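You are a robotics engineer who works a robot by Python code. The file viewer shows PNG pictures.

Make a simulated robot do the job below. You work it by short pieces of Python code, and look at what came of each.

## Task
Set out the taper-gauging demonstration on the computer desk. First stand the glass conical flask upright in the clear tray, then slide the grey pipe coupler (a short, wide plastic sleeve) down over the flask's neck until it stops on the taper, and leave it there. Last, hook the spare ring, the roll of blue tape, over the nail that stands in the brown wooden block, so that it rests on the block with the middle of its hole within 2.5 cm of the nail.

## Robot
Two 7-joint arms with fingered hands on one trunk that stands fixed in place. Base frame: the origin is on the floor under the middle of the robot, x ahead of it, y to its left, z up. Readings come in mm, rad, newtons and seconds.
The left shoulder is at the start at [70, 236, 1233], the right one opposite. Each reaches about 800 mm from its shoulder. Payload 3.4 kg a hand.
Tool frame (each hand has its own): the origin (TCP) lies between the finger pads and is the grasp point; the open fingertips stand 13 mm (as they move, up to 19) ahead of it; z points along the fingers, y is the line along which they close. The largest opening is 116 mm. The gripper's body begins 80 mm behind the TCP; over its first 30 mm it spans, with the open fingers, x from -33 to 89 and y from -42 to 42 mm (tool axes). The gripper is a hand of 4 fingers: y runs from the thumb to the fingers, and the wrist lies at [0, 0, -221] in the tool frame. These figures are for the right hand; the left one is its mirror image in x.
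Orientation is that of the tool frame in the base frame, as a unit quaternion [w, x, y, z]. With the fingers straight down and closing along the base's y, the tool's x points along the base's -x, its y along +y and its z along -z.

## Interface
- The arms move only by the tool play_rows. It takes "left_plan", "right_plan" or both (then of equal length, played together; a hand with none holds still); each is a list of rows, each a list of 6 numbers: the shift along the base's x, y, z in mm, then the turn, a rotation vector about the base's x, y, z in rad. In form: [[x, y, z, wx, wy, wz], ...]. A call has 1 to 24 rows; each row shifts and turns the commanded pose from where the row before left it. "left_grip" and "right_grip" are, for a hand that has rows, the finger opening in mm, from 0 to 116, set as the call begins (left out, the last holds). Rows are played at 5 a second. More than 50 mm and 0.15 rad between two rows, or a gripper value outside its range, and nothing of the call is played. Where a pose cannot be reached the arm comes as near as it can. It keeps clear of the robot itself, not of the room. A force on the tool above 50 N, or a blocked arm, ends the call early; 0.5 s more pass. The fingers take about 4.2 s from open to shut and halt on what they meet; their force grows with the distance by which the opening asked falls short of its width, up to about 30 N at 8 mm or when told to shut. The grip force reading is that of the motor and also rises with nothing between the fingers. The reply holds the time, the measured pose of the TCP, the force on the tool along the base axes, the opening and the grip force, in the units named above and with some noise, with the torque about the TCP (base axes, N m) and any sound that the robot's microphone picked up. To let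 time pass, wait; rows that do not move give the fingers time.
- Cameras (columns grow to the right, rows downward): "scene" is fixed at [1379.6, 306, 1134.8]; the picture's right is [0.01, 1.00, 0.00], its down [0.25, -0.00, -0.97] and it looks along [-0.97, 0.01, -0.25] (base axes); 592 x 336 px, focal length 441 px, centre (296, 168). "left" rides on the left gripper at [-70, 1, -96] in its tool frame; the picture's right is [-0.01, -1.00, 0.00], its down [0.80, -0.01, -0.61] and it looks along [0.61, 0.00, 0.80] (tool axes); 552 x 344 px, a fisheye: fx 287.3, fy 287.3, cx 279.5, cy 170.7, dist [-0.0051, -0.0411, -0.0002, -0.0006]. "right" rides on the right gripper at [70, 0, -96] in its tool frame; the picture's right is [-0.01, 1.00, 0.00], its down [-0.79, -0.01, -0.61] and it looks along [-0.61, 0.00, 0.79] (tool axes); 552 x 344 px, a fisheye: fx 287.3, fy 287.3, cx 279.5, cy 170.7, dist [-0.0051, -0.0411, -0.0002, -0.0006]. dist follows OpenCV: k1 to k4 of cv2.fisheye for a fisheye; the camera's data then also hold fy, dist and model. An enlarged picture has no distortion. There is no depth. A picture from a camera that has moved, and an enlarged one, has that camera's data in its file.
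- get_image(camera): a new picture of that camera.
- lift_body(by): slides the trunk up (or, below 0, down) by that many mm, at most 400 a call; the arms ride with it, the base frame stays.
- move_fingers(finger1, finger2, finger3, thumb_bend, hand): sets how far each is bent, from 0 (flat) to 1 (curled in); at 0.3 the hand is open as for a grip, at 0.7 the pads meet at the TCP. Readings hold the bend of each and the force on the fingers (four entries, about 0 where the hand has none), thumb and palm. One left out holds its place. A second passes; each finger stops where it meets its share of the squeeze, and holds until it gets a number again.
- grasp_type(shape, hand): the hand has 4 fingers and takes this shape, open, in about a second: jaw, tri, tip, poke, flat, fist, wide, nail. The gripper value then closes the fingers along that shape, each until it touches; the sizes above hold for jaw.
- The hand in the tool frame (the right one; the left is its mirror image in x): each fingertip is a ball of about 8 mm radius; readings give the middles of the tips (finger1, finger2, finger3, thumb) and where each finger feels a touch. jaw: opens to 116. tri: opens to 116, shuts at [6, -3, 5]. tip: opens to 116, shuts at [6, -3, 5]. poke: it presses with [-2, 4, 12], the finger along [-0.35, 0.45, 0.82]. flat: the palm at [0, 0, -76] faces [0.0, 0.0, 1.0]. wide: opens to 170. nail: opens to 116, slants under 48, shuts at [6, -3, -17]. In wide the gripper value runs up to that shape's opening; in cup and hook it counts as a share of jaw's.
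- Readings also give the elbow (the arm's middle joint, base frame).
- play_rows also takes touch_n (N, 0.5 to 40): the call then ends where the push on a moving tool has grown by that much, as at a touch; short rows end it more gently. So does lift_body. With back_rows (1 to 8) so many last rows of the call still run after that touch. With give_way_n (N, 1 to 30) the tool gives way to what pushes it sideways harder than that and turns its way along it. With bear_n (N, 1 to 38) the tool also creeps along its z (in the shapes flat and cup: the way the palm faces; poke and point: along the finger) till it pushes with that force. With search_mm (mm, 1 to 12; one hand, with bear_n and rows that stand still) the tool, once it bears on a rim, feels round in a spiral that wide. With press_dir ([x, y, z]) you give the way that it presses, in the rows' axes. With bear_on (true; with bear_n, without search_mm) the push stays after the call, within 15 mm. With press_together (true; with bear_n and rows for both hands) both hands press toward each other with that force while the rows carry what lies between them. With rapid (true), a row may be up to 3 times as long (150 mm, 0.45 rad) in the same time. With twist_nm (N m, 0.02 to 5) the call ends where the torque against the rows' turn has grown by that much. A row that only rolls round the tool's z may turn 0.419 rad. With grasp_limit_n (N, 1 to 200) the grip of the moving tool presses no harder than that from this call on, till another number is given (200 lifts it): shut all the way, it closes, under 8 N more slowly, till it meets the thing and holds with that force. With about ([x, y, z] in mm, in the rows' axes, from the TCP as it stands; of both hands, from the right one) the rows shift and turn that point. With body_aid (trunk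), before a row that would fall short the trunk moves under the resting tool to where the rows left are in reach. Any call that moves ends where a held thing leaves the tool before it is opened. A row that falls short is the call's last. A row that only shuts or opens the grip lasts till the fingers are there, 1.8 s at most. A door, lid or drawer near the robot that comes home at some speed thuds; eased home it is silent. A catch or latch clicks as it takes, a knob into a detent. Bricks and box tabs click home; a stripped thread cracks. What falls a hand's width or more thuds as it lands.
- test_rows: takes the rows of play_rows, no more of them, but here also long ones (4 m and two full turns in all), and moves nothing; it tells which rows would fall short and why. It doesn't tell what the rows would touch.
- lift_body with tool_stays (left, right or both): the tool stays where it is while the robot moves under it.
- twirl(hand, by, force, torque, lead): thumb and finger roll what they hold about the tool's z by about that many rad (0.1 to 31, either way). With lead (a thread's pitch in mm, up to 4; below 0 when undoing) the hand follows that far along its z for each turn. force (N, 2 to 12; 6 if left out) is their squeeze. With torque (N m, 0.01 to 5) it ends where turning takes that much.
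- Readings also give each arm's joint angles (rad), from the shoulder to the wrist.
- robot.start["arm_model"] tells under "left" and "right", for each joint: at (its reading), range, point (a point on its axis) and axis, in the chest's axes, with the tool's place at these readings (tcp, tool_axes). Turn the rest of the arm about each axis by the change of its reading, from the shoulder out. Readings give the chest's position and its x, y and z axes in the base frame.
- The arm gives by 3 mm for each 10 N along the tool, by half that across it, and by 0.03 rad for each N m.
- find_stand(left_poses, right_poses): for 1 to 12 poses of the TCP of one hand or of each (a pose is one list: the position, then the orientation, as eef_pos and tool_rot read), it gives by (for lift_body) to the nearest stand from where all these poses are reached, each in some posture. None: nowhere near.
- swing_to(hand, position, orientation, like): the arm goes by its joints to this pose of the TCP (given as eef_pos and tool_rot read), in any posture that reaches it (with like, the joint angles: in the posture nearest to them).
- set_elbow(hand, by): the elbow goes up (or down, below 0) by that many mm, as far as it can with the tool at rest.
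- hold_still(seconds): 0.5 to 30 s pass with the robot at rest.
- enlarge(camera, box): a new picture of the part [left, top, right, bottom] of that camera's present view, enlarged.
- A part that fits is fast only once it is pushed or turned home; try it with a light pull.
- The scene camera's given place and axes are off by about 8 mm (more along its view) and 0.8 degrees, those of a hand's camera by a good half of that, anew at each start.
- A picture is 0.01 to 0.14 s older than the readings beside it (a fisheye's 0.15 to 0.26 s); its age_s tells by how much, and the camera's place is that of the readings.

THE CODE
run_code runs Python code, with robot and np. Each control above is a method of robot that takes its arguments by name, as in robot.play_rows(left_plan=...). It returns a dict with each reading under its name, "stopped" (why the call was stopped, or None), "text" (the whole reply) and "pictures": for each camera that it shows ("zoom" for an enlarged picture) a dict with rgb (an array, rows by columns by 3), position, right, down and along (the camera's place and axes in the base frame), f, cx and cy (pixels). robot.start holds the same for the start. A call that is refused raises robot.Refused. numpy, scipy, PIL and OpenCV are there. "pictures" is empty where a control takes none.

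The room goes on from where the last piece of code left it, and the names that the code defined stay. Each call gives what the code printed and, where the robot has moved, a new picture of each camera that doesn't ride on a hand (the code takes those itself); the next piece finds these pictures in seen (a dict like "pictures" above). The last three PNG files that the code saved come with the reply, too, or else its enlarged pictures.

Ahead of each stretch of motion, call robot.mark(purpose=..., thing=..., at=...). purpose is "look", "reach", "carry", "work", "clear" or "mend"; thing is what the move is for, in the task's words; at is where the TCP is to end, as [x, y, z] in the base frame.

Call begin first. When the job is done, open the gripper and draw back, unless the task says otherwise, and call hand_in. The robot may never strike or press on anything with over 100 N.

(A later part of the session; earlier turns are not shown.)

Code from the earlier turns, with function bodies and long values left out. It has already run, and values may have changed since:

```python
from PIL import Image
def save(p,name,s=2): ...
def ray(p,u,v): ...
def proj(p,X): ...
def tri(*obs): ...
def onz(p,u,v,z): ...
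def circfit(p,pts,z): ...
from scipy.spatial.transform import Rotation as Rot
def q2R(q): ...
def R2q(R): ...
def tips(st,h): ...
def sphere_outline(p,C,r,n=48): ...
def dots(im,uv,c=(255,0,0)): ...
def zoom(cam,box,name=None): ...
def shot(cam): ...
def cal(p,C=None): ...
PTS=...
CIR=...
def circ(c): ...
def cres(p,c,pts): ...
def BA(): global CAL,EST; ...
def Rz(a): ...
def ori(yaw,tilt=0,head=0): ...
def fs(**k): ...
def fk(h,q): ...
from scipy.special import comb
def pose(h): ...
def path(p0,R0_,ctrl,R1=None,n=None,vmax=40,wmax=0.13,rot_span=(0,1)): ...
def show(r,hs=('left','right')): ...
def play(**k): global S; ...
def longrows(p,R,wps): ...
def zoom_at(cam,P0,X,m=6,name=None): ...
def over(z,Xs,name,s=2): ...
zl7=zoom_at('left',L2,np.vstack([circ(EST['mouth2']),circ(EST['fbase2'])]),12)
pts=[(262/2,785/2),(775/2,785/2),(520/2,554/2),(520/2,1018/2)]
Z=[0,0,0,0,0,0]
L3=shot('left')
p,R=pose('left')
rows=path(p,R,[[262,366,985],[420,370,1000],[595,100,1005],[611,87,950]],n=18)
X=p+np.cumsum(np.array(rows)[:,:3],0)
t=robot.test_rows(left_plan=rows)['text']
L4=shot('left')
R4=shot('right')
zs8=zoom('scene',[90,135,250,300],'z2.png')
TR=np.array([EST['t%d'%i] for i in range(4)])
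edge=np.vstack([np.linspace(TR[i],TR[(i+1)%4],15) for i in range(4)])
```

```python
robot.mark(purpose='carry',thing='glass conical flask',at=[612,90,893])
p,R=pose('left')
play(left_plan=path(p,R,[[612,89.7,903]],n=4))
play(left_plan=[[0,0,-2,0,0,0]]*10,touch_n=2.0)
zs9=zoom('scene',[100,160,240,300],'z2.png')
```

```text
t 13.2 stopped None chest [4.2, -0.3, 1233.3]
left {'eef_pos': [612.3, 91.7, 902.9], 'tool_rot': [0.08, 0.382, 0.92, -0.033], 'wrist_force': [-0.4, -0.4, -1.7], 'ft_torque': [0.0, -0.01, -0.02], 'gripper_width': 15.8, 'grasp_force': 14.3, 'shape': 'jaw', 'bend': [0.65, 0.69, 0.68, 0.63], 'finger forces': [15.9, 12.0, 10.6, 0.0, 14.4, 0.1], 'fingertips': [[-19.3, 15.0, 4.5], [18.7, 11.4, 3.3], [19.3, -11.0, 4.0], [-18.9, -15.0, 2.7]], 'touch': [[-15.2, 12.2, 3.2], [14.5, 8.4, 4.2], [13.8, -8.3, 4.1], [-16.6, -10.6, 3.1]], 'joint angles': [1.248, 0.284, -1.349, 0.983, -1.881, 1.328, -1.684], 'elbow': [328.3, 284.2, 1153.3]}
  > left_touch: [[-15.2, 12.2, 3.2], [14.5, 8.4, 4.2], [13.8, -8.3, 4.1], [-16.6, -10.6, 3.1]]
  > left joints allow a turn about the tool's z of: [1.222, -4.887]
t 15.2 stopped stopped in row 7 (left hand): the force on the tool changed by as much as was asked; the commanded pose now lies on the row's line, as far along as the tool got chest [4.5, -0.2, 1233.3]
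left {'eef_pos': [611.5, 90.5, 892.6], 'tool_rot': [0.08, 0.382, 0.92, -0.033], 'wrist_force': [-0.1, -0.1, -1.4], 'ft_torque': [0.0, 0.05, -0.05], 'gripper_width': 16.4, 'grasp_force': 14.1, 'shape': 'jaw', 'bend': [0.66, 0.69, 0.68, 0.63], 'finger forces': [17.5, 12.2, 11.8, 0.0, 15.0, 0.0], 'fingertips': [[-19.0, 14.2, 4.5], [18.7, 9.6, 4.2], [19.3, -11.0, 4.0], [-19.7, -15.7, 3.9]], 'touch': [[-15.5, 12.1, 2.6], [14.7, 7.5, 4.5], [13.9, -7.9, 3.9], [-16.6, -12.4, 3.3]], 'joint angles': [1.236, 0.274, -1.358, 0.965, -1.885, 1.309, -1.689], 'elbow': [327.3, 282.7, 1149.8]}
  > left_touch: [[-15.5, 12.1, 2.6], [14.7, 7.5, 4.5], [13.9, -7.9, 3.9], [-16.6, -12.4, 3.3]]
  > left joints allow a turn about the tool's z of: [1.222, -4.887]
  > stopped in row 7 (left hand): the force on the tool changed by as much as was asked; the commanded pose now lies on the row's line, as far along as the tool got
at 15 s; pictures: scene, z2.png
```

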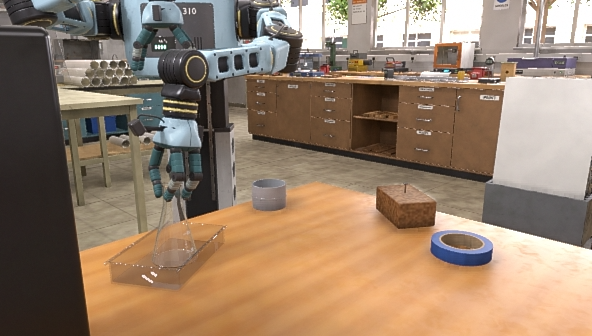

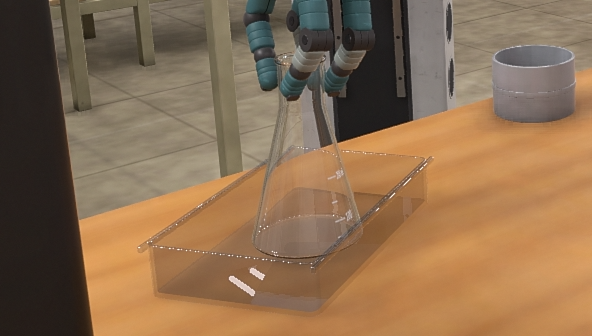

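```python
R5=shot('right');L5=shot('left')
cb=[611.5,87,763.5,42];cm=[611.5,87,905.5,19.2]
XX=np.vstack([circ(cb),circ(cm)])
zr9=zoom_at('right',R5,XX,6);over(zr9,[circ(cb)[::6],circ(cm)[::10]],'z.png')
over(zs9,[circ(cb)[::6],circ(cm)[::10]],'z2.png')
zl9=zoom_at('left',L5,XX,12);over(zl9,[circ(cb)[::6],circ(cm)[::10]],'z3.png')
```

```text
at 15 s; pictures: z.png, z2.png, z3.png
```

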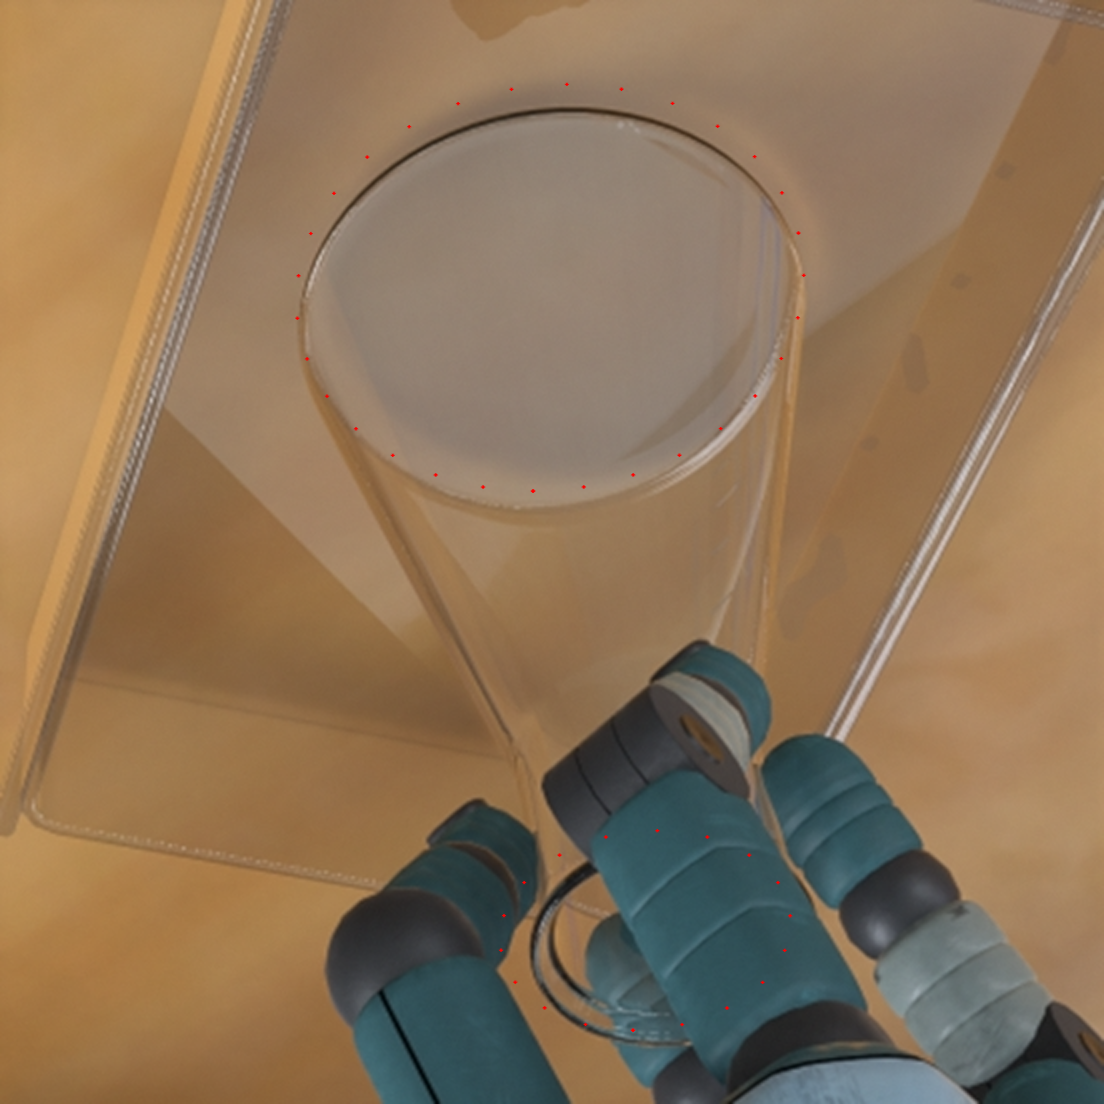

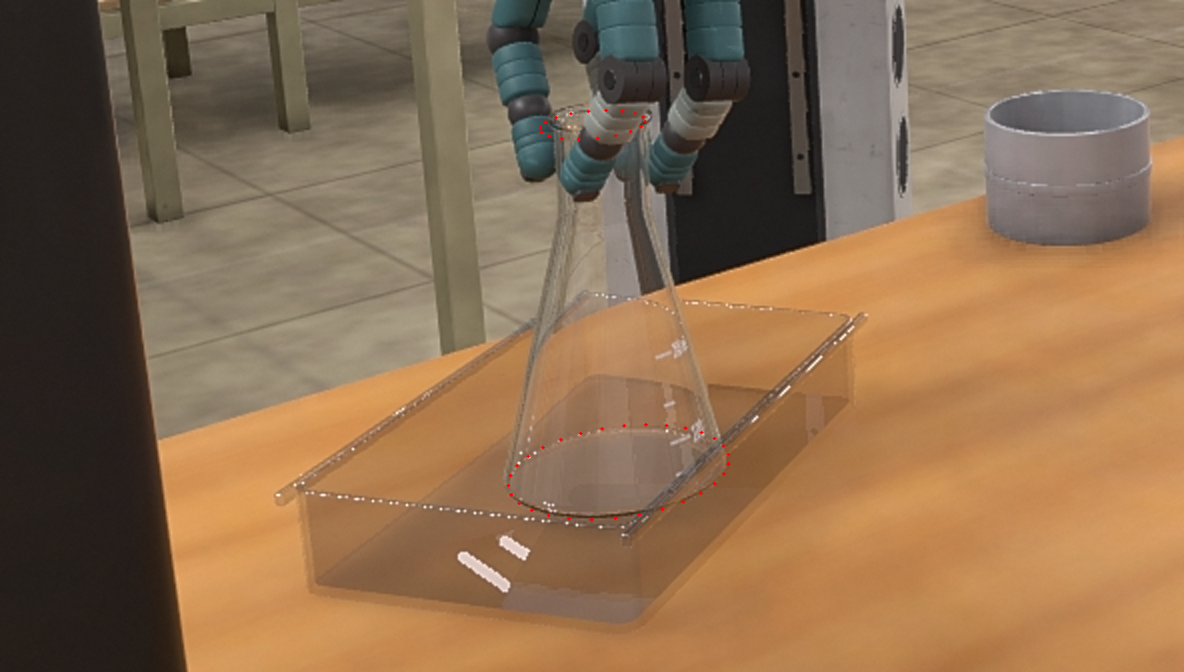

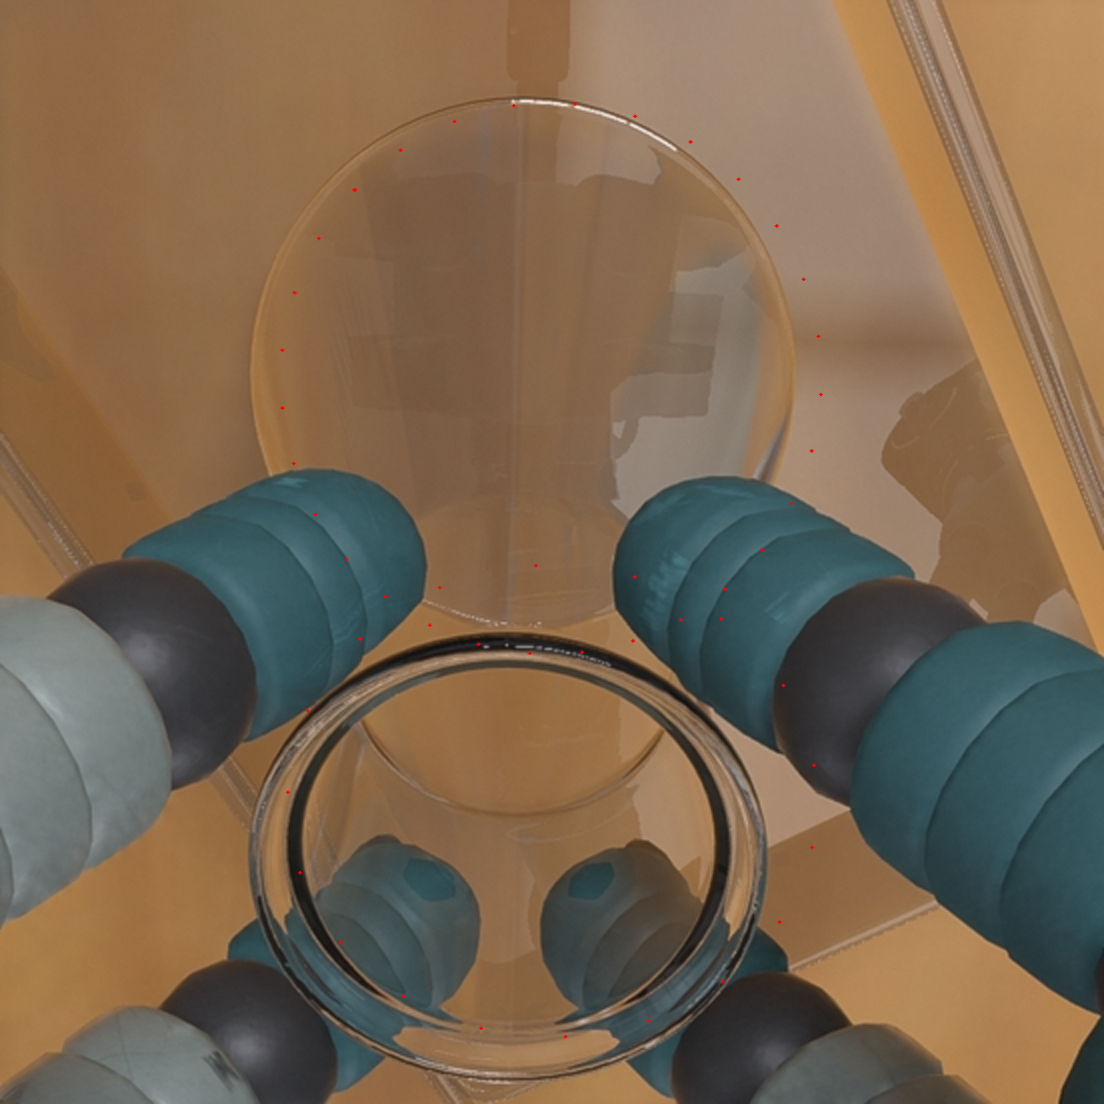

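```python
robot.mark(purpose='clear',thing='glass conical flask',at=[611,90,892])
play(left_plan=[[0.5,-1,-0.8,0,0,0]]+[Z]*4,left_grip=52)
D=220; up=np.array([0,0,D])
p,R=pose('left')
TC=np.array([593.5,634.0]); hT=np.array([np.cos(np.radians(37)),np.sin(np.radians(37))]); GT=TC-42*hT
for t in (10,12,14,16,18):
    RT=ori(-53,t,37)
    print(t,robot.test_rows(left_plan=longrows(p,R,[(p+[0,0,60],R),([540,560,1080],RT),(np.r_[GT,830]+up,RT),(np.r_[GT,778]+up,RT),(np.r_[GT,830]+up,RT),([360,548,890+D],RT),([360,548,836+D],RT)]))['text'].splitlines()[0])
RC=ori(76,45,76)
p,R=pose('right')
print(robot.test_rows(right_plan=longrows(p,R,[([295,235,1090],RC),([299,247,797+D],RC)]))['text'])
```

```text
t 16.6 stopped None chest [4.0, -0.4, 1233.3]
left {'eef_pos': [611.0, 89.3, 891.6], 'tool_rot': [0.08, 0.382, 0.92, -0.033], 'wrist_force': [-0.2, -0.2, -0.5], 'mean force': [0.23, 0.09, 0.21], 'ft_torque': [-0.02, 0.01, -0.03], 'gripper_width': 51.8, 'grasp_force': 0.1, 'shape': 'jaw', 'bend': [0.51, 0.52, 0.52, 0.53], 'finger forces': [0.0, 0.1, 0.0, 0.0, 0.0, 0.1], 'fingertips': [[-18.8, 35.2, 3.5], [19.5, 34.9, 5.1], [18.5, -33.9, 4.8], [-19.1, -34.3, 4.6]], 'joint angles': [1.234, 0.271, -1.358, 0.962, -1.887, 1.306, -1.688], 'elbow': [325.2, 284.0, 1150.2]}
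  > left_mean force: [0.23, 0.09, 0.21]
  > right_mean force: [-0.08, 0.03, -0.01]
  > left joints allow a turn about the tool's z of: [1.222, -4.887]
10 every row is in reach
12 every row is in reach
14 every row is in reach
16 every row is in reach
18 every row is in reach
every row is in reach
right fingertips at the last pose, as now bent (base frame): [[232.0, 253.0, 1000.0], [239.0, 279.0, 1027.0], [367.0, 248.0, 1027.0], [361.0, 222.0, 1000.0]]
at 17 s; pictures: scene
```

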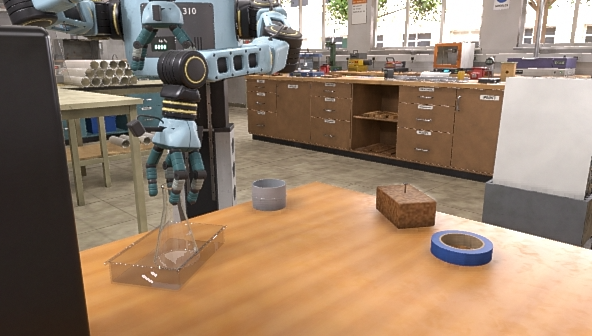

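```python
RT=ori(-53,13,37)
p,R=pose('left')
def ease_rows(pts,R0_,R1,n,rot_span=(0,1)):
    B=np.array(pts);s=np.r_[0,np.cumsum(np.linalg.norm(np.diff(B,axis=0),axis=1))];L=s[-1]
    w=np.zeros(3) if R1 is None else Rot.from_matrix(R1@R0_.T).as_rotvec()
    u=(np.arange(n)+0.5)/n; v=np.minimum(1,np.minimum(u,1-u)/0.25); e=np.r_[0,np.cumsum(v)]/v.sum()
    X=np.stack([np.interp(e*L,s,B[:,j]) for j in range(3)],1)
    g=np.clip((e-rot_span[0])/(rot_span[1]-rot_span[0]),0,1)
    return np.hstack([np.diff(X,axis=0),np.outer(np.diff(g),w)]).round(4).tolist()
def bez(*P):
    P=np.array(P,float);k=len(P)-1;t=np.linspace(0,1,200)
    return sum(comb(k,i)*np.outer(t**i*(1-t)**(k-i),P[i]) for i in range(k+1))
a=p+[0,0,42]
lrows=ease_rows(np.vstack([[p],bez(a,a+[0,0,100],[560,350,1075],[550,600,1075])]),R,RT,20,(0.15,1))+[Z]*4
print((p+np.cumsum(np.array(lrows)[:,:3],0))[:7])
pr,Rr=pose('right')
rrows=[Z]*8+path(pr,Rr,[[293,225,1095]],RC,n=16)
print(np.linalg.norm(np.array(rrows)[:,3:],axis=1).max(),np.linalg.norm(np.array(lrows)[:,:3],axis=1).max())
t=robot.test_rows(left_plan=lrows,right_plan=rrows)['text'];print(t)
assert t.startswith('every')
robot.mark(purpose='reach',thing='grey pipe coupler',at=[293,225,1095])
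play(left_plan=lrows,right_plan=rrows)
R6=shot('right');L6=shot('left');save(R6,'r.png');save(L6,'l.png')
zs10=zoom('scene',[100,160,240,300],'z2.png')
```

```text
[[ 611.    89.3  895.6]
 [ 611.    89.3  907.7]
 [ 611.    89.3  927.9]
 [ 610.2   93.7  955.4]
 [ 606.2  115.2  984. ]
 [ 600.4  148.3 1006.1]
 [ 594.4  184.7 1022.2]]
0.12602245831596842 40.287574534091775
every row is in reach
left fingertips at the last pose, as now bent (base frame): [[590.0, 607.0, 1080.0], [566.0, 637.0, 1079.0], [514.0, 597.0, 1063.0], [537.0, 566.0, 1063.0]]
right fingertips at the last pose, as now bent (base frame): [[226.0, 232.0, 1079.0], [232.0, 258.0, 1106.0], [361.0, 226.0, 1106.0], [354.0, 200.0, 1079.0]]
t 22.7 stopped None chest [2.5, 1.4, 1232.6]
left {'eef_pos': [553.8, 601.3, 1075.7], 'tool_rot': [0.051, 0.44, 0.891, 0.101], 'wrist_force': [0.3, 0.4, 0.9], 'ft_torque': [0.02, -0.02, 0.01], 'gripper_width': 51.5, 'grasp_force': 0.2, 'shape': 'jaw', 'bend': [0.52, 0.52, 0.52, 0.53], 'finger forces': [0.0, 0.1, 0.0, 0.1, 0.0, 0.1], 'fingertips': [[-19.4, 33.9, 4.2], [19.5, 34.9, 5.1], [18.5, -33.9, 4.8], [-19.1, -34.3, 4.6]], 'joint angles': [1.548, 1.044, -1.246, 0.787, -1.88, 1.562, -2.777], 'elbow': [230.0, 460.7, 1233.4]}
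right {'eef_pos': [291.8, 225.4, 1096.4], 'tool_rot': [0.302, -0.569, 0.728, 0.236], 'wrist_force': [-0.1, -0.3, 0.0], 'ft_torque': [-0.01, 0.01, 0.01], 'gripper_width': 116.1, 'grasp_force': 0.0, 'shape': 'jaw', 'bend': [0.3, 0.3, 0.3, 0.3], 'finger forces': [0.1, 0.0, 0.1, 0.0, 0.0, 0.1], 'fingertips': [[19.3, 65.9, 4.7], [-19.0, 66.4, 5.2], [-19.6, -65.8, 5.2], [18.9, -66.3, 4.8]], 'joint angles': [1.541, 0.037, -1.485, 2.016, 1.061, -1.049, -0.801], 'elbow': [341.9, -219.5, 1227.3]}
  > left joints allow a turn about the tool's z of: [0.175, -5.76]
  > right joints allow a turn about the tool's z of: [3.491, -5.236]
at 23 s; pictures: scene, r.png, l.png, z2.png
```

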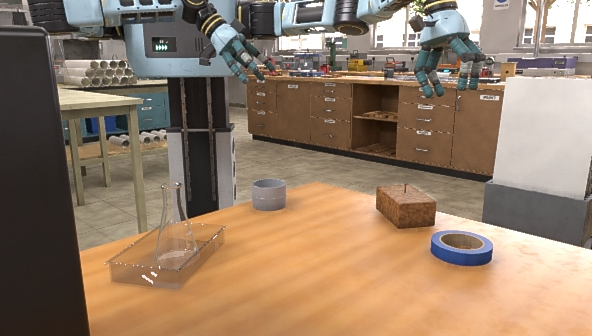

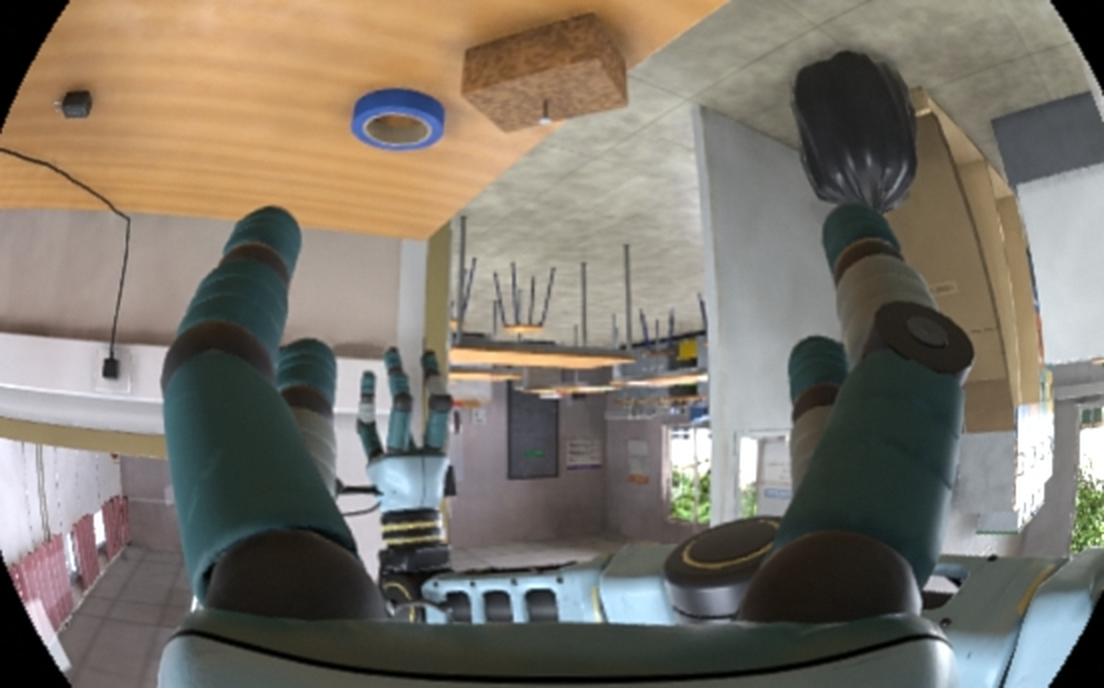

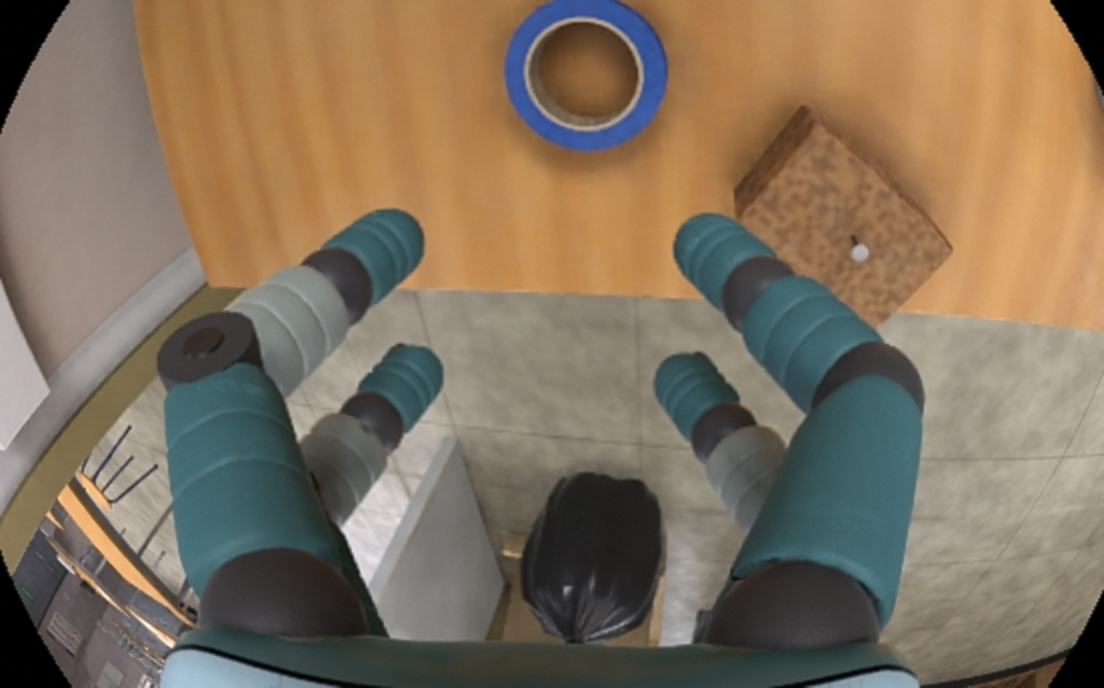

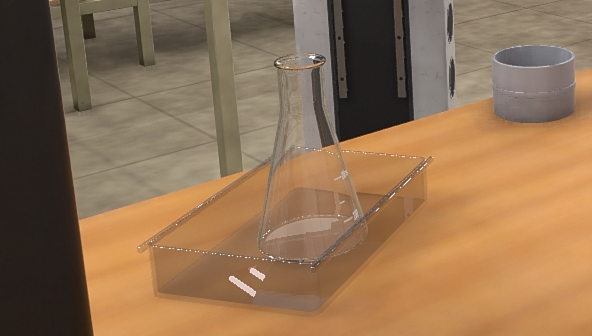

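```python
zl10=zoom('left',[245,0,340,82],'zl10.png'); zl11=zoom('left',[395,45,485,145],'zl11.png'); zr10=zoom('right',[170,0,320,80],'zr10.png')
Image.fromarray(np.hstack([zl10['rgb'],zl11['rgb'],zr10['rgb']])).save('m.png')
robot.mark(purpose='reach',thing='grey pipe coupler',at=[292,225,876])
S=robot.lift_body(by=-220);show(S)
R7=shot('right');L7=shot('left');save(R7,'r.png');save(L7,'l.png')
```

```text
t 25.8 stopped None chest [2.8, 2.5, 1016.2]
left {'eef_pos': [552.3, 600.9, 855.3], 'tool_rot': [0.052, 0.44, 0.891, 0.1], 'wrist_force': [0.1, 0.1, 0.0], 'ft_torque': [0.0, -0.01, 0.02], 'gripper_width': 51.5, 'grasp_force': 0.0, 'shape': 'jaw', 'bend': [0.52, 0.52, 0.52, 0.53], 'finger forces': [0.0, 0.0, 0.0, 0.0, 0.0, 0.1], 'fingertips': [[-19.4, 33.9, 4.2], [19.5, 34.9, 5.1], [18.5, -33.9, 4.8], [-19.1, -34.3, 4.6]], 'joint angles': [1.527, 1.044, -1.215, 0.791, -1.894, 1.562, -2.777], 'elbow': [231.0, 460.7, 1019.1]}
right {'eef_pos': [293.3, 225.8, 876.9], 'tool_rot': [0.301, -0.569, 0.728, 0.236], 'wrist_force': [0.6, -0.2, 0.3], 'ft_torque': [-0.02, 0.0, 0.02], 'gripper_width': 116.1, 'grasp_force': 0.2, 'shape': 'jaw', 'bend': [0.3, 0.3, 0.3, 0.3], 'finger forces': [0.0, 0.1, 0.0, 0.0, 0.0, 0.0], 'fingertips': [[19.3, 65.9, 4.7], [-19.0, 66.4, 5.2], [-19.6, -65.8, 5.2], [18.9, -66.3, 4.8]], 'joint angles': [1.534, 0.037, -1.491, 2.014, 1.052, -1.045, -0.801], 'elbow': [345.3, -216.5, 1008.2]}
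at 26 s; pictures: scene, m.png, r.png, l.png
```

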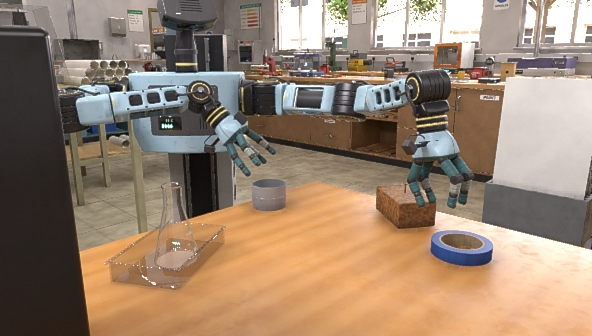

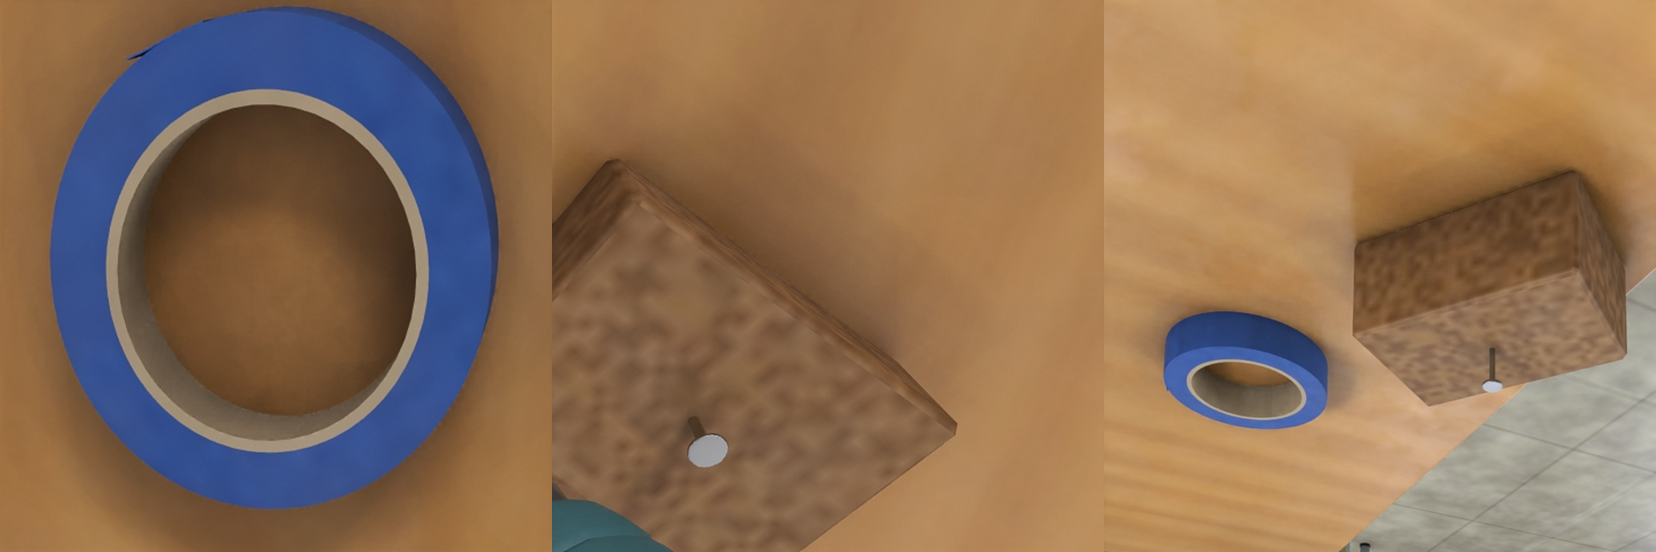

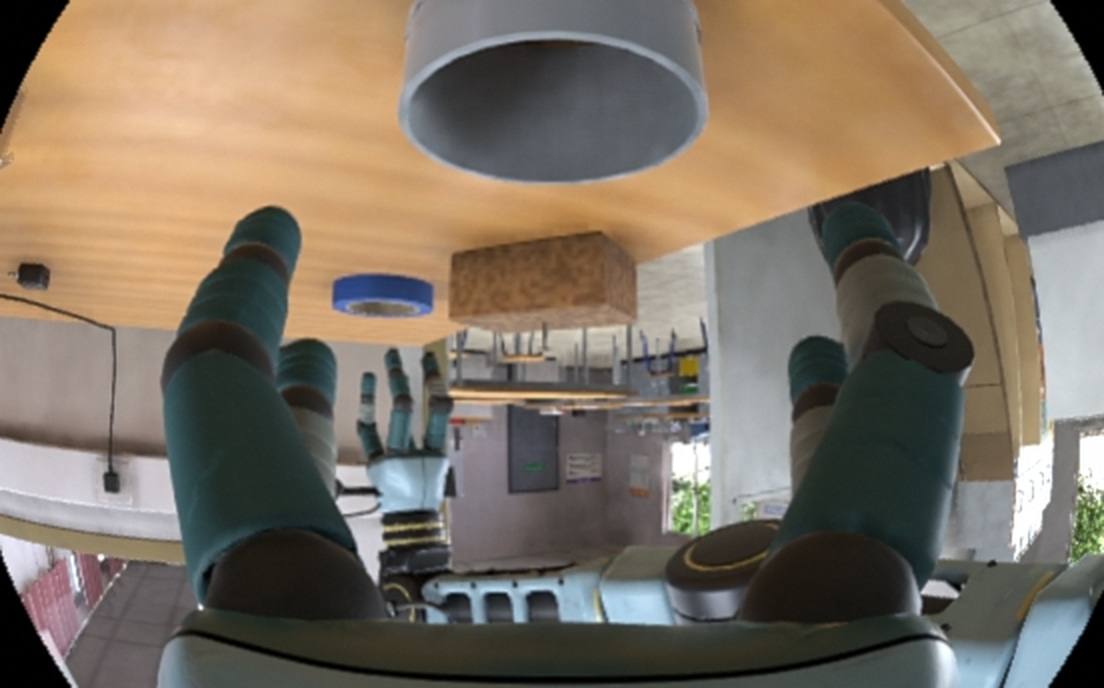

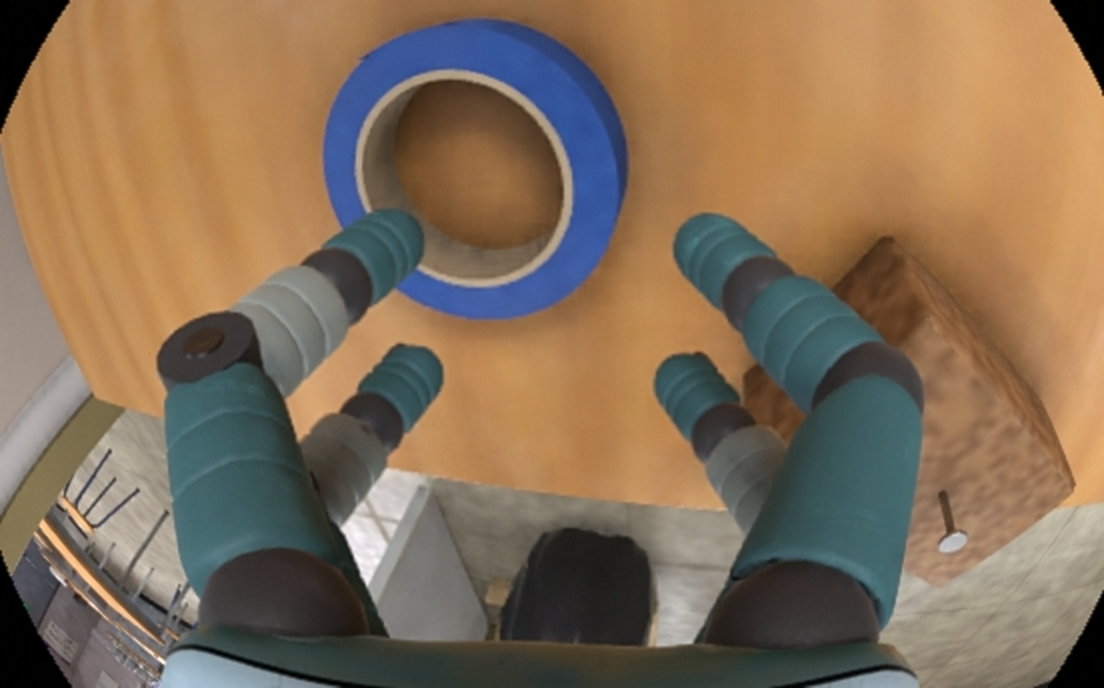

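```python
PTS['nail']+=[(zl11,707.5-552,450.5),(zr10,1492.5-1104,386),(L7,952/2,542/2)]
PTS['nailfoot']+=[(zl11,694-552,420),(zr10,1492-1104,350),(L7,942/2,493/2)]
CIR['tapein'][1].extend([(zl10,[(118,272),(416,272),(266,104),(268,440)]),(L7,[(362/2,165/2),(563/2,190/2),(450/2,80/2),(478/2,278/2)])])
CIR['tapeout']=([593,634,785,56],[(zl10,[(50,265),(275,509),(490,270),(110,88),(130,450),(430,440)]),(L7,[(323/2,160/2),(485/2,320/2)])])
CIR['ctop'][1].append((R7,[(398/2,110/2),(709/2,110/2),(552/2,31/2),(552/2,184/2)]))
CIR['mouth2'][1].append((zl7,pts))
BA()
zr11=zoom('right',[190,0,365,100]);over(zr11,[circ(EST['ctop'])[::4]],'z.png')
```

```text
cost 67.06315819118845 196 [ 0.7  0.7 -0.4  0.9]
{'scene': array([ 5.4,  3.3, -3.2, -1.3, -2.3,  5.3]), 'left': array([  4.3,   0.5,  -3.9,   1.4,  -1.7, -22.3]), 'right': array([ 0.3, -0. , -3.1,  2.6, -2.2, -3.9])}
{'nail': array([393.6, 575.1, 839.7]), 'nailfoot': array([393.8, 574.9, 816.2]), 'corner': array([ 71.9, 383.5, 753.4]), 'c3': array([468.5, 543.9, 814.9]), 'c4': array([453.1, 629.6, 815.6]), 'c3b': array([467.2, 544.2, 757.5]), 'c1': array([332.3, 520.4, 814. ]), 't0': array([504.9,  45.2, 795.5]), 't1': array([536.5, 174. , 794.7]), 't2': array([737.1, 123.8, 795.4]), 't3': array([705. ,  -5.8, 795.4]), 'ctop': array([299.6, 250. , 815.5,  43.9]), 'mouth': array([223.3, 425.2, 899.5,  19.2]), 'fbase': array([223.2, 425.2, 756.2,  41.7]), 'tapein': array([594.5, 635.6, 782.1,  38.1]), 'mouth2': array([249.9, 362.2, 899.1,  19.5]), 'fbase2': array([250.8, 362.1, 757.2,  42.6]), 'tapeout': array([594.7, 637.5, 776.5,  57. ])}
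at 26 s; pictures: z.png
```

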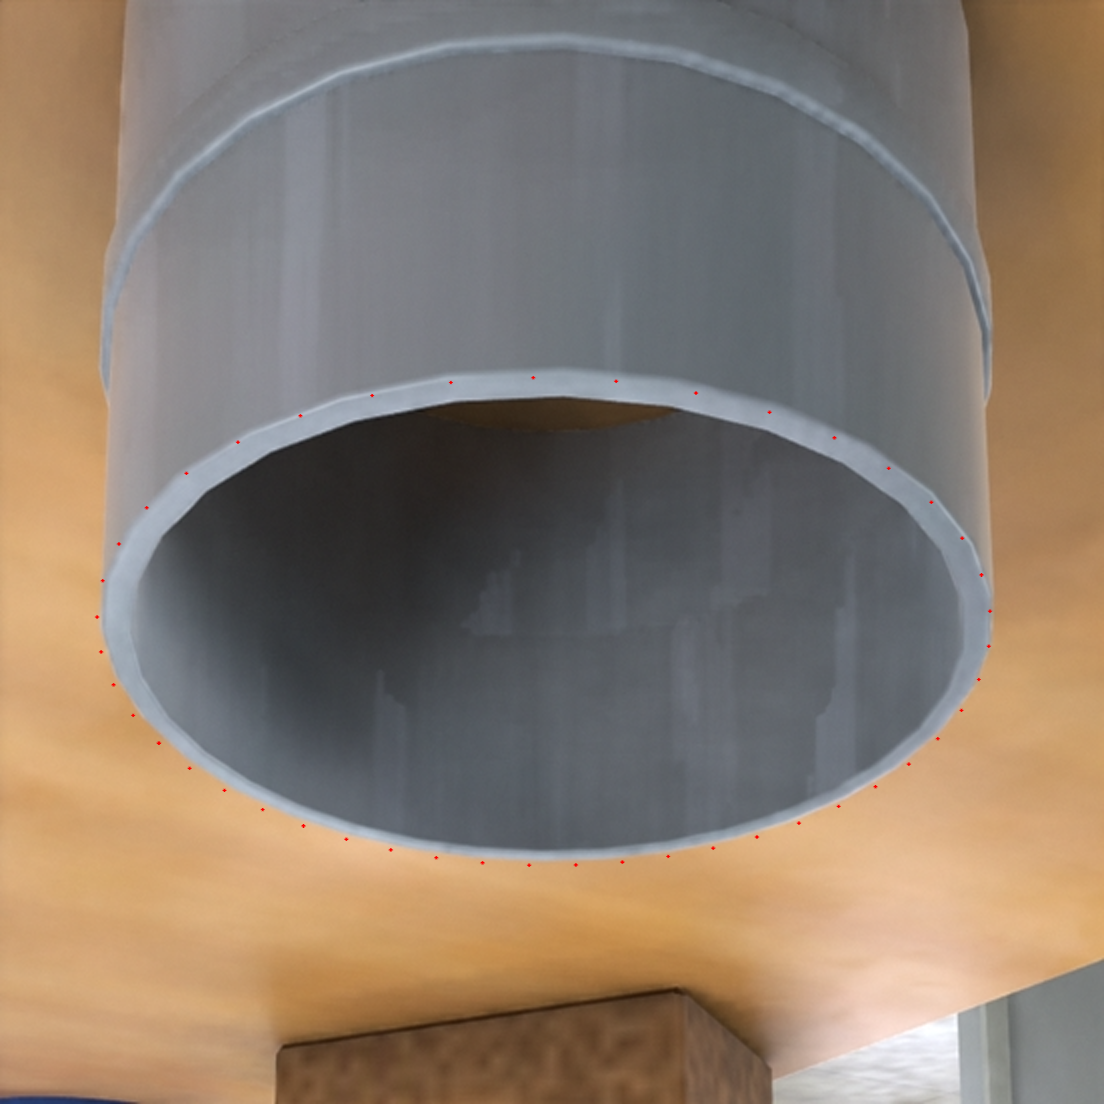

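```python
GC=np.array([299.3,250,792.5])-5*RC[:,2]
p,R=pose('right')
rows=path(p,R,[GC+[-1,-4,35],GC],RC,n=6)
robot.mark(purpose='reach',thing='grey pipe coupler',at=GC.tolist())
play(right_plan=rows,right_grip=106)
R8=shot('right');cc=EST['ctop'];over(R8,[circ(cc)[::4],circ(cc-[0,0,58.5,0])[::4]],'r.png')
zs11=zoom('scene',[215,150,315,225],'z2.png');print(tips(S,'right'),tips(S,'right').mean(0))
```

```text
t 27.5 stopped None chest [2.6, 2.5, 1016.4]
right {'eef_pos': [297.3, 244.7, 794.9], 'tool_rot': [0.302, -0.569, 0.728, 0.236], 'wrist_force': [-0.1, -0.9, -0.5], 'ft_torque': [0.03, 0.0, 0.01], 'gripper_width': 106.5, 'grasp_force': 0.0, 'shape': 'jaw', 'bend': [0.33, 0.34, 0.34, 0.33], 'finger forces': [0.0, 0.0, 0.0, 0.0, 0.1, 0.0], 'fingertips': [[19.1, 60.6, 4.4], [-19.1, 60.5, 5.7], [-19.0, -60.8, 5.1], [19.4, -61.6, 4.8]], 'joint angles': [1.395, -0.021, -1.665, 1.904, 0.843, -0.929, -0.775], 'elbow': [335.4, -201.3, 965.8]}
  > right joints allow a turn about the tool's z of: [2.793, -2.618]
[[236.  249.3 778.3]
 [242.8 276.3 804.4]
 [360.4 246.5 804.7]
 [354.6 219.8 777.8]] [298.5 248.  791.3]
at 27 s; pictures: scene, r.png, z2.png
```

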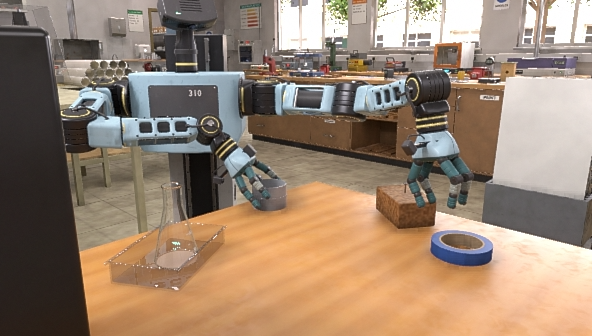

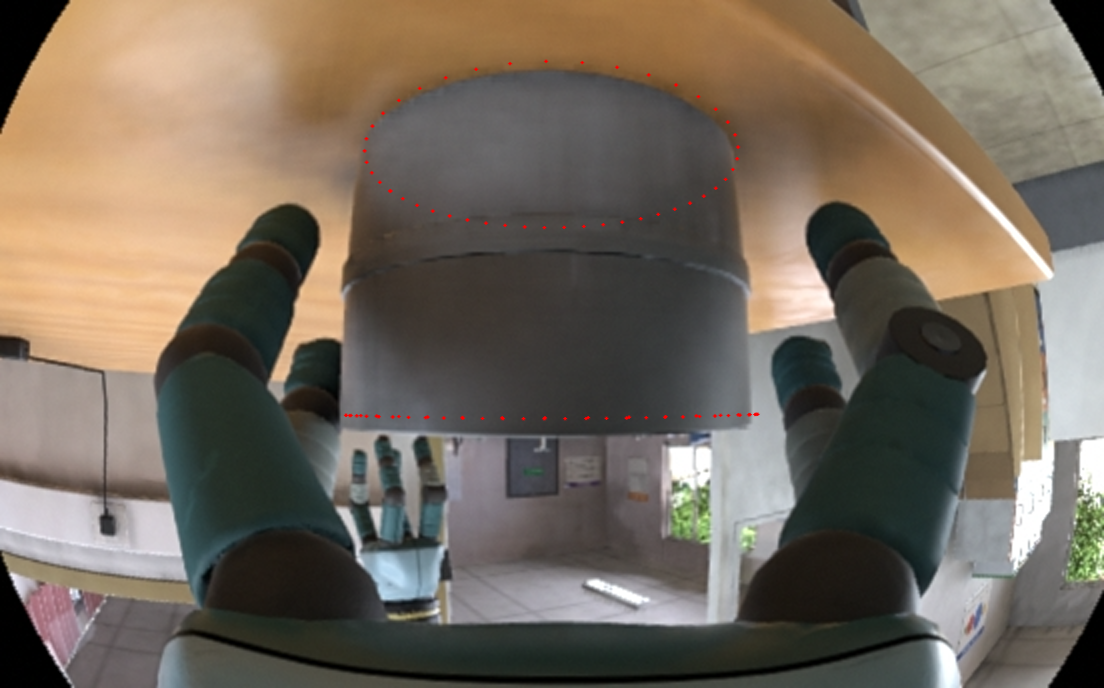

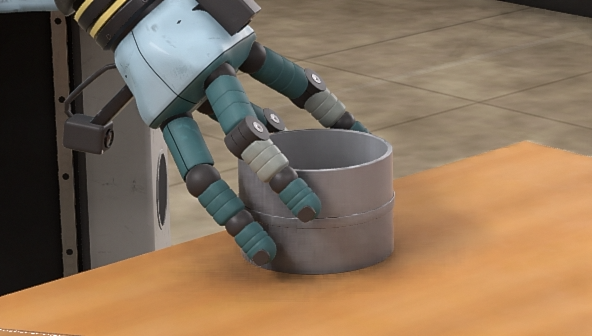

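```python
robot.mark(purpose='reach',thing='grey pipe coupler',at=[299.5,246.3,797.5])
play(right_plan=[[2.0,1.4,2.3,0,0,0]]+[Z]*6,right_grip=0,grasp_limit_n=10)
R9=shot('right');over(R9,[circ(cc)[::4],circ(cc-[0,0,58.5,0])[::4]],'r.png')
zs12=zoom('scene',[215,150,315,225],'z2.png');print(tips(S,'right'),tips(S,'right').mean(0))
zs13=zoom('scene',[130,175,220,280],'z3.png')
```

```text
t 29.1 stopped None chest [2.6, 2.4, 1016.4]
right {'eef_pos': [297.5, 245.7, 796.0], 'tool_rot': [0.301, -0.569, 0.728, 0.235], 'wrist_force': [0.0, -0.1, 1.3], 'mean force': [-0.09, -0.08, -0.01], 'ft_torque': [-0.08, -0.01, 0.0], 'gripper_width': 78.5, 'grasp_force': 10.5, 'shape': 'jaw', 'bend': [0.43, 0.43, 0.41, 0.44], 'finger forces': [8.6, 11.9, 11.2, 0.0, 9.5, 0.1], 'fingertips': [[19.8, 48.6, 4.5], [-18.8, 47.2, 5.0], [-18.9, -50.1, 4.7], [19.1, -45.8, 5.6]], 'touch': [[16.8, 43.5, 6.8], [-16.9, 44.8, -14.8], [-17.5, -44.9, -5.0], [18.3, -40.6, 5.9]], 'joint angles': [1.401, -0.023, -1.658, 1.897, 0.857, -0.929, -0.784], 'elbow': [335.2, -201.7, 967.9]}
  > left_mean force: [-0.33, 0.22, 0.03]
  > right_mean force: [-0.09, -0.08, -0.01]
  > right_touch: [[16.8, 43.5, 6.8], [-16.9, 44.8, -14.8], [-17.5, -44.9, -5.0], [18.3, -40.6, 5.9]]
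  > right joints allow a turn about the tool's z of: [2.793, -2.618]
[[247.7 246.9 778.8]
 [255.8 273.5 805.7]
 [350.1 249.8 806. ]
 [339.6 225.3 778.6]] [298.3 248.9 792.3]
at 29 s; pictures: scene, r.png, z2.png, z3.png
```

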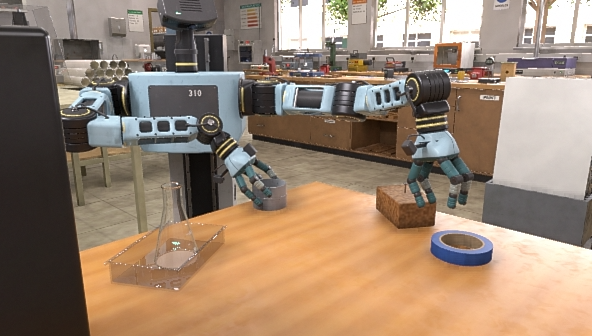

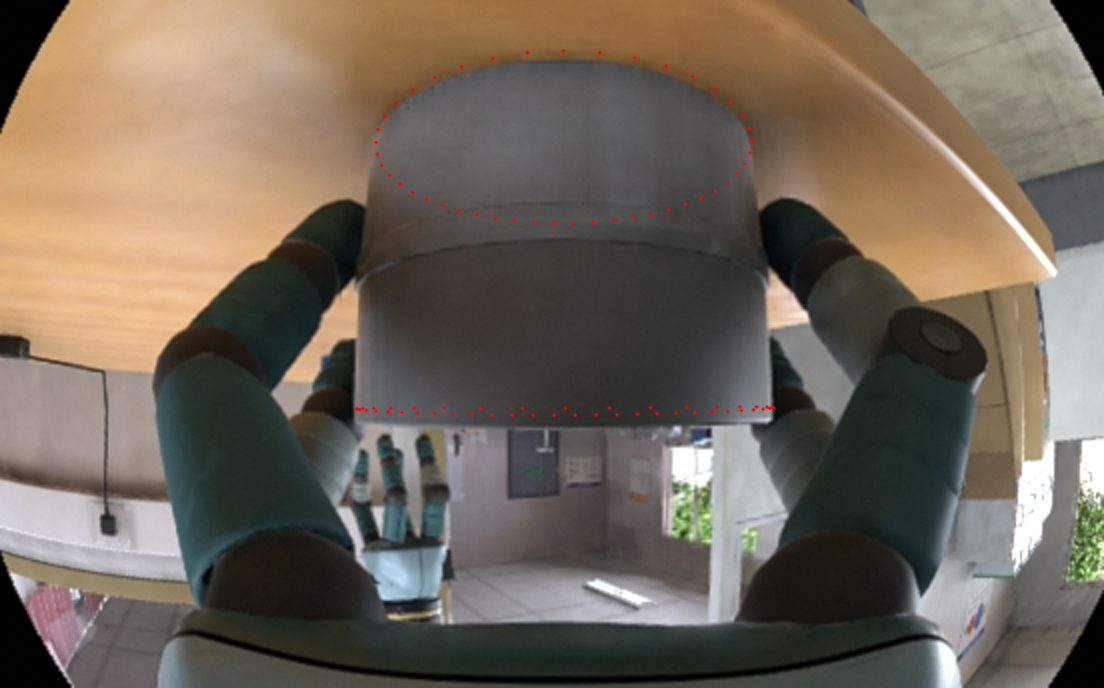

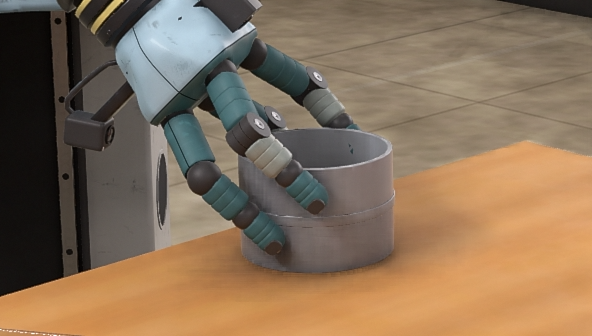

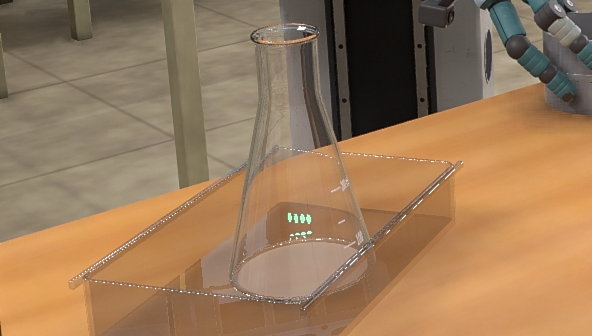

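```python
M=onz(cal(zs13),285,34,902.5);print(M,onz(cal(zs13),303,268,760.5))
p,R=pose('right');PG=p.copy()
end=np.array([612.5-1.3,91-3.8,964])
rows=path(p,R,[p+[0,0,110],[420,180,1000],[585,100,1000],end],n=17)
X=p+np.cumsum(np.array(rows)[:,:3],0)
for x in X: print(x,round(np.linalg.norm(x[:2]-end[:2])-44-20),round(x[2]-38.5))
t=robot.test_rows(right_plan=rows+[[0,0,-170,0,0,0]])['text'];print(t)
assert t.startswith('every')
robot.mark(purpose='carry',thing='grey pipe coupler',at=end.tolist())
play(right_plan=rows)
R10=shot('right');save(R10,'r.png')
zs14=zoom('scene',[110,115,230,220],'z2.png')
zr14=zoom('right',[215,0,345,70],'z3.png')
```

```text
[608.2  88.5 902.5] [616.   90.5 760.5]
[297.6 245.7 800.1] 287 762
[298.5 245.2 812.3] 286 774
[302.5 243.  832.3] 282 794
[312.7 237.6 858.5] 270 820
[330.7 228.2 886.7] 250 848
[352.9 216.7 910.9] 225 872
[378.1 203.7 931.1] 197 893
[405.3 189.8 947.7] 166 909
[433.9 175.2 961.1] 134 923
[463.6 160.2 971.4] 101 933
[494.1 145.  978.7] 67 940
[525.  129.6 982.7] 32 944
[556.2 114.1 983. ] -3 945
[581.7 101.6 979.4] -31 941
[599.3  93.  973.3] -51 935
[608.6  88.5 966.9] -61 928
[611.2  87.2 964. ] -64 925
every row is in reach
right fingertips at the last pose, as now bent (base frame): [[564.0, 91.0, 778.0], [572.0, 117.0, 805.0], [666.0, 94.0, 805.0], [655.0, 69.0, 778.0]]
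t 32.9 stopped None chest [3.5, 0.5, 1014.7]
right {'eef_pos': [613.7, 88.9, 965.0], 'tool_rot': [0.301, -0.569, 0.728, 0.237], 'wrist_force': [-0.2, 0.7, -1.6], 'ft_torque': [-0.01, -0.03, 0.02], 'gripper_width': 78.2, 'grasp_force': 9.7, 'shape': 'jaw', 'bend': [0.43, 0.43, 0.41, 0.44], 'finger forces': [8.3, 12.1, 11.4, 0.1, 9.0, 0.1], 'fingertips': [[19.8, 48.6, 4.5], [-18.8, 47.2, 5.0], [-18.6, -49.1, 4.9], [19.1, -45.8, 5.6]], 'touch': [[16.3, 42.8, 6.4], [-17.2, 43.7, -15.3], [-18.3, -45.0, -4.6], [18.4, -40.7, 6.3]], 'joint angles': [1.581, 0.12, -1.147, 0.92, 1.728, -1.239, -2.142], 'elbow': [344.4, -243.7, 1028.1]}
  > right_touch: [[16.3, 42.8, 6.4], [-17.2, 43.7, -15.3], [-18.3, -45.0, -4.6], [18.4, -40.7, 6.3]]
  > right joints allow a turn about the tool's z of: [5.236, -0.873]
at 33 s; pictures: scene, r.png, z2.png, z3.png
```

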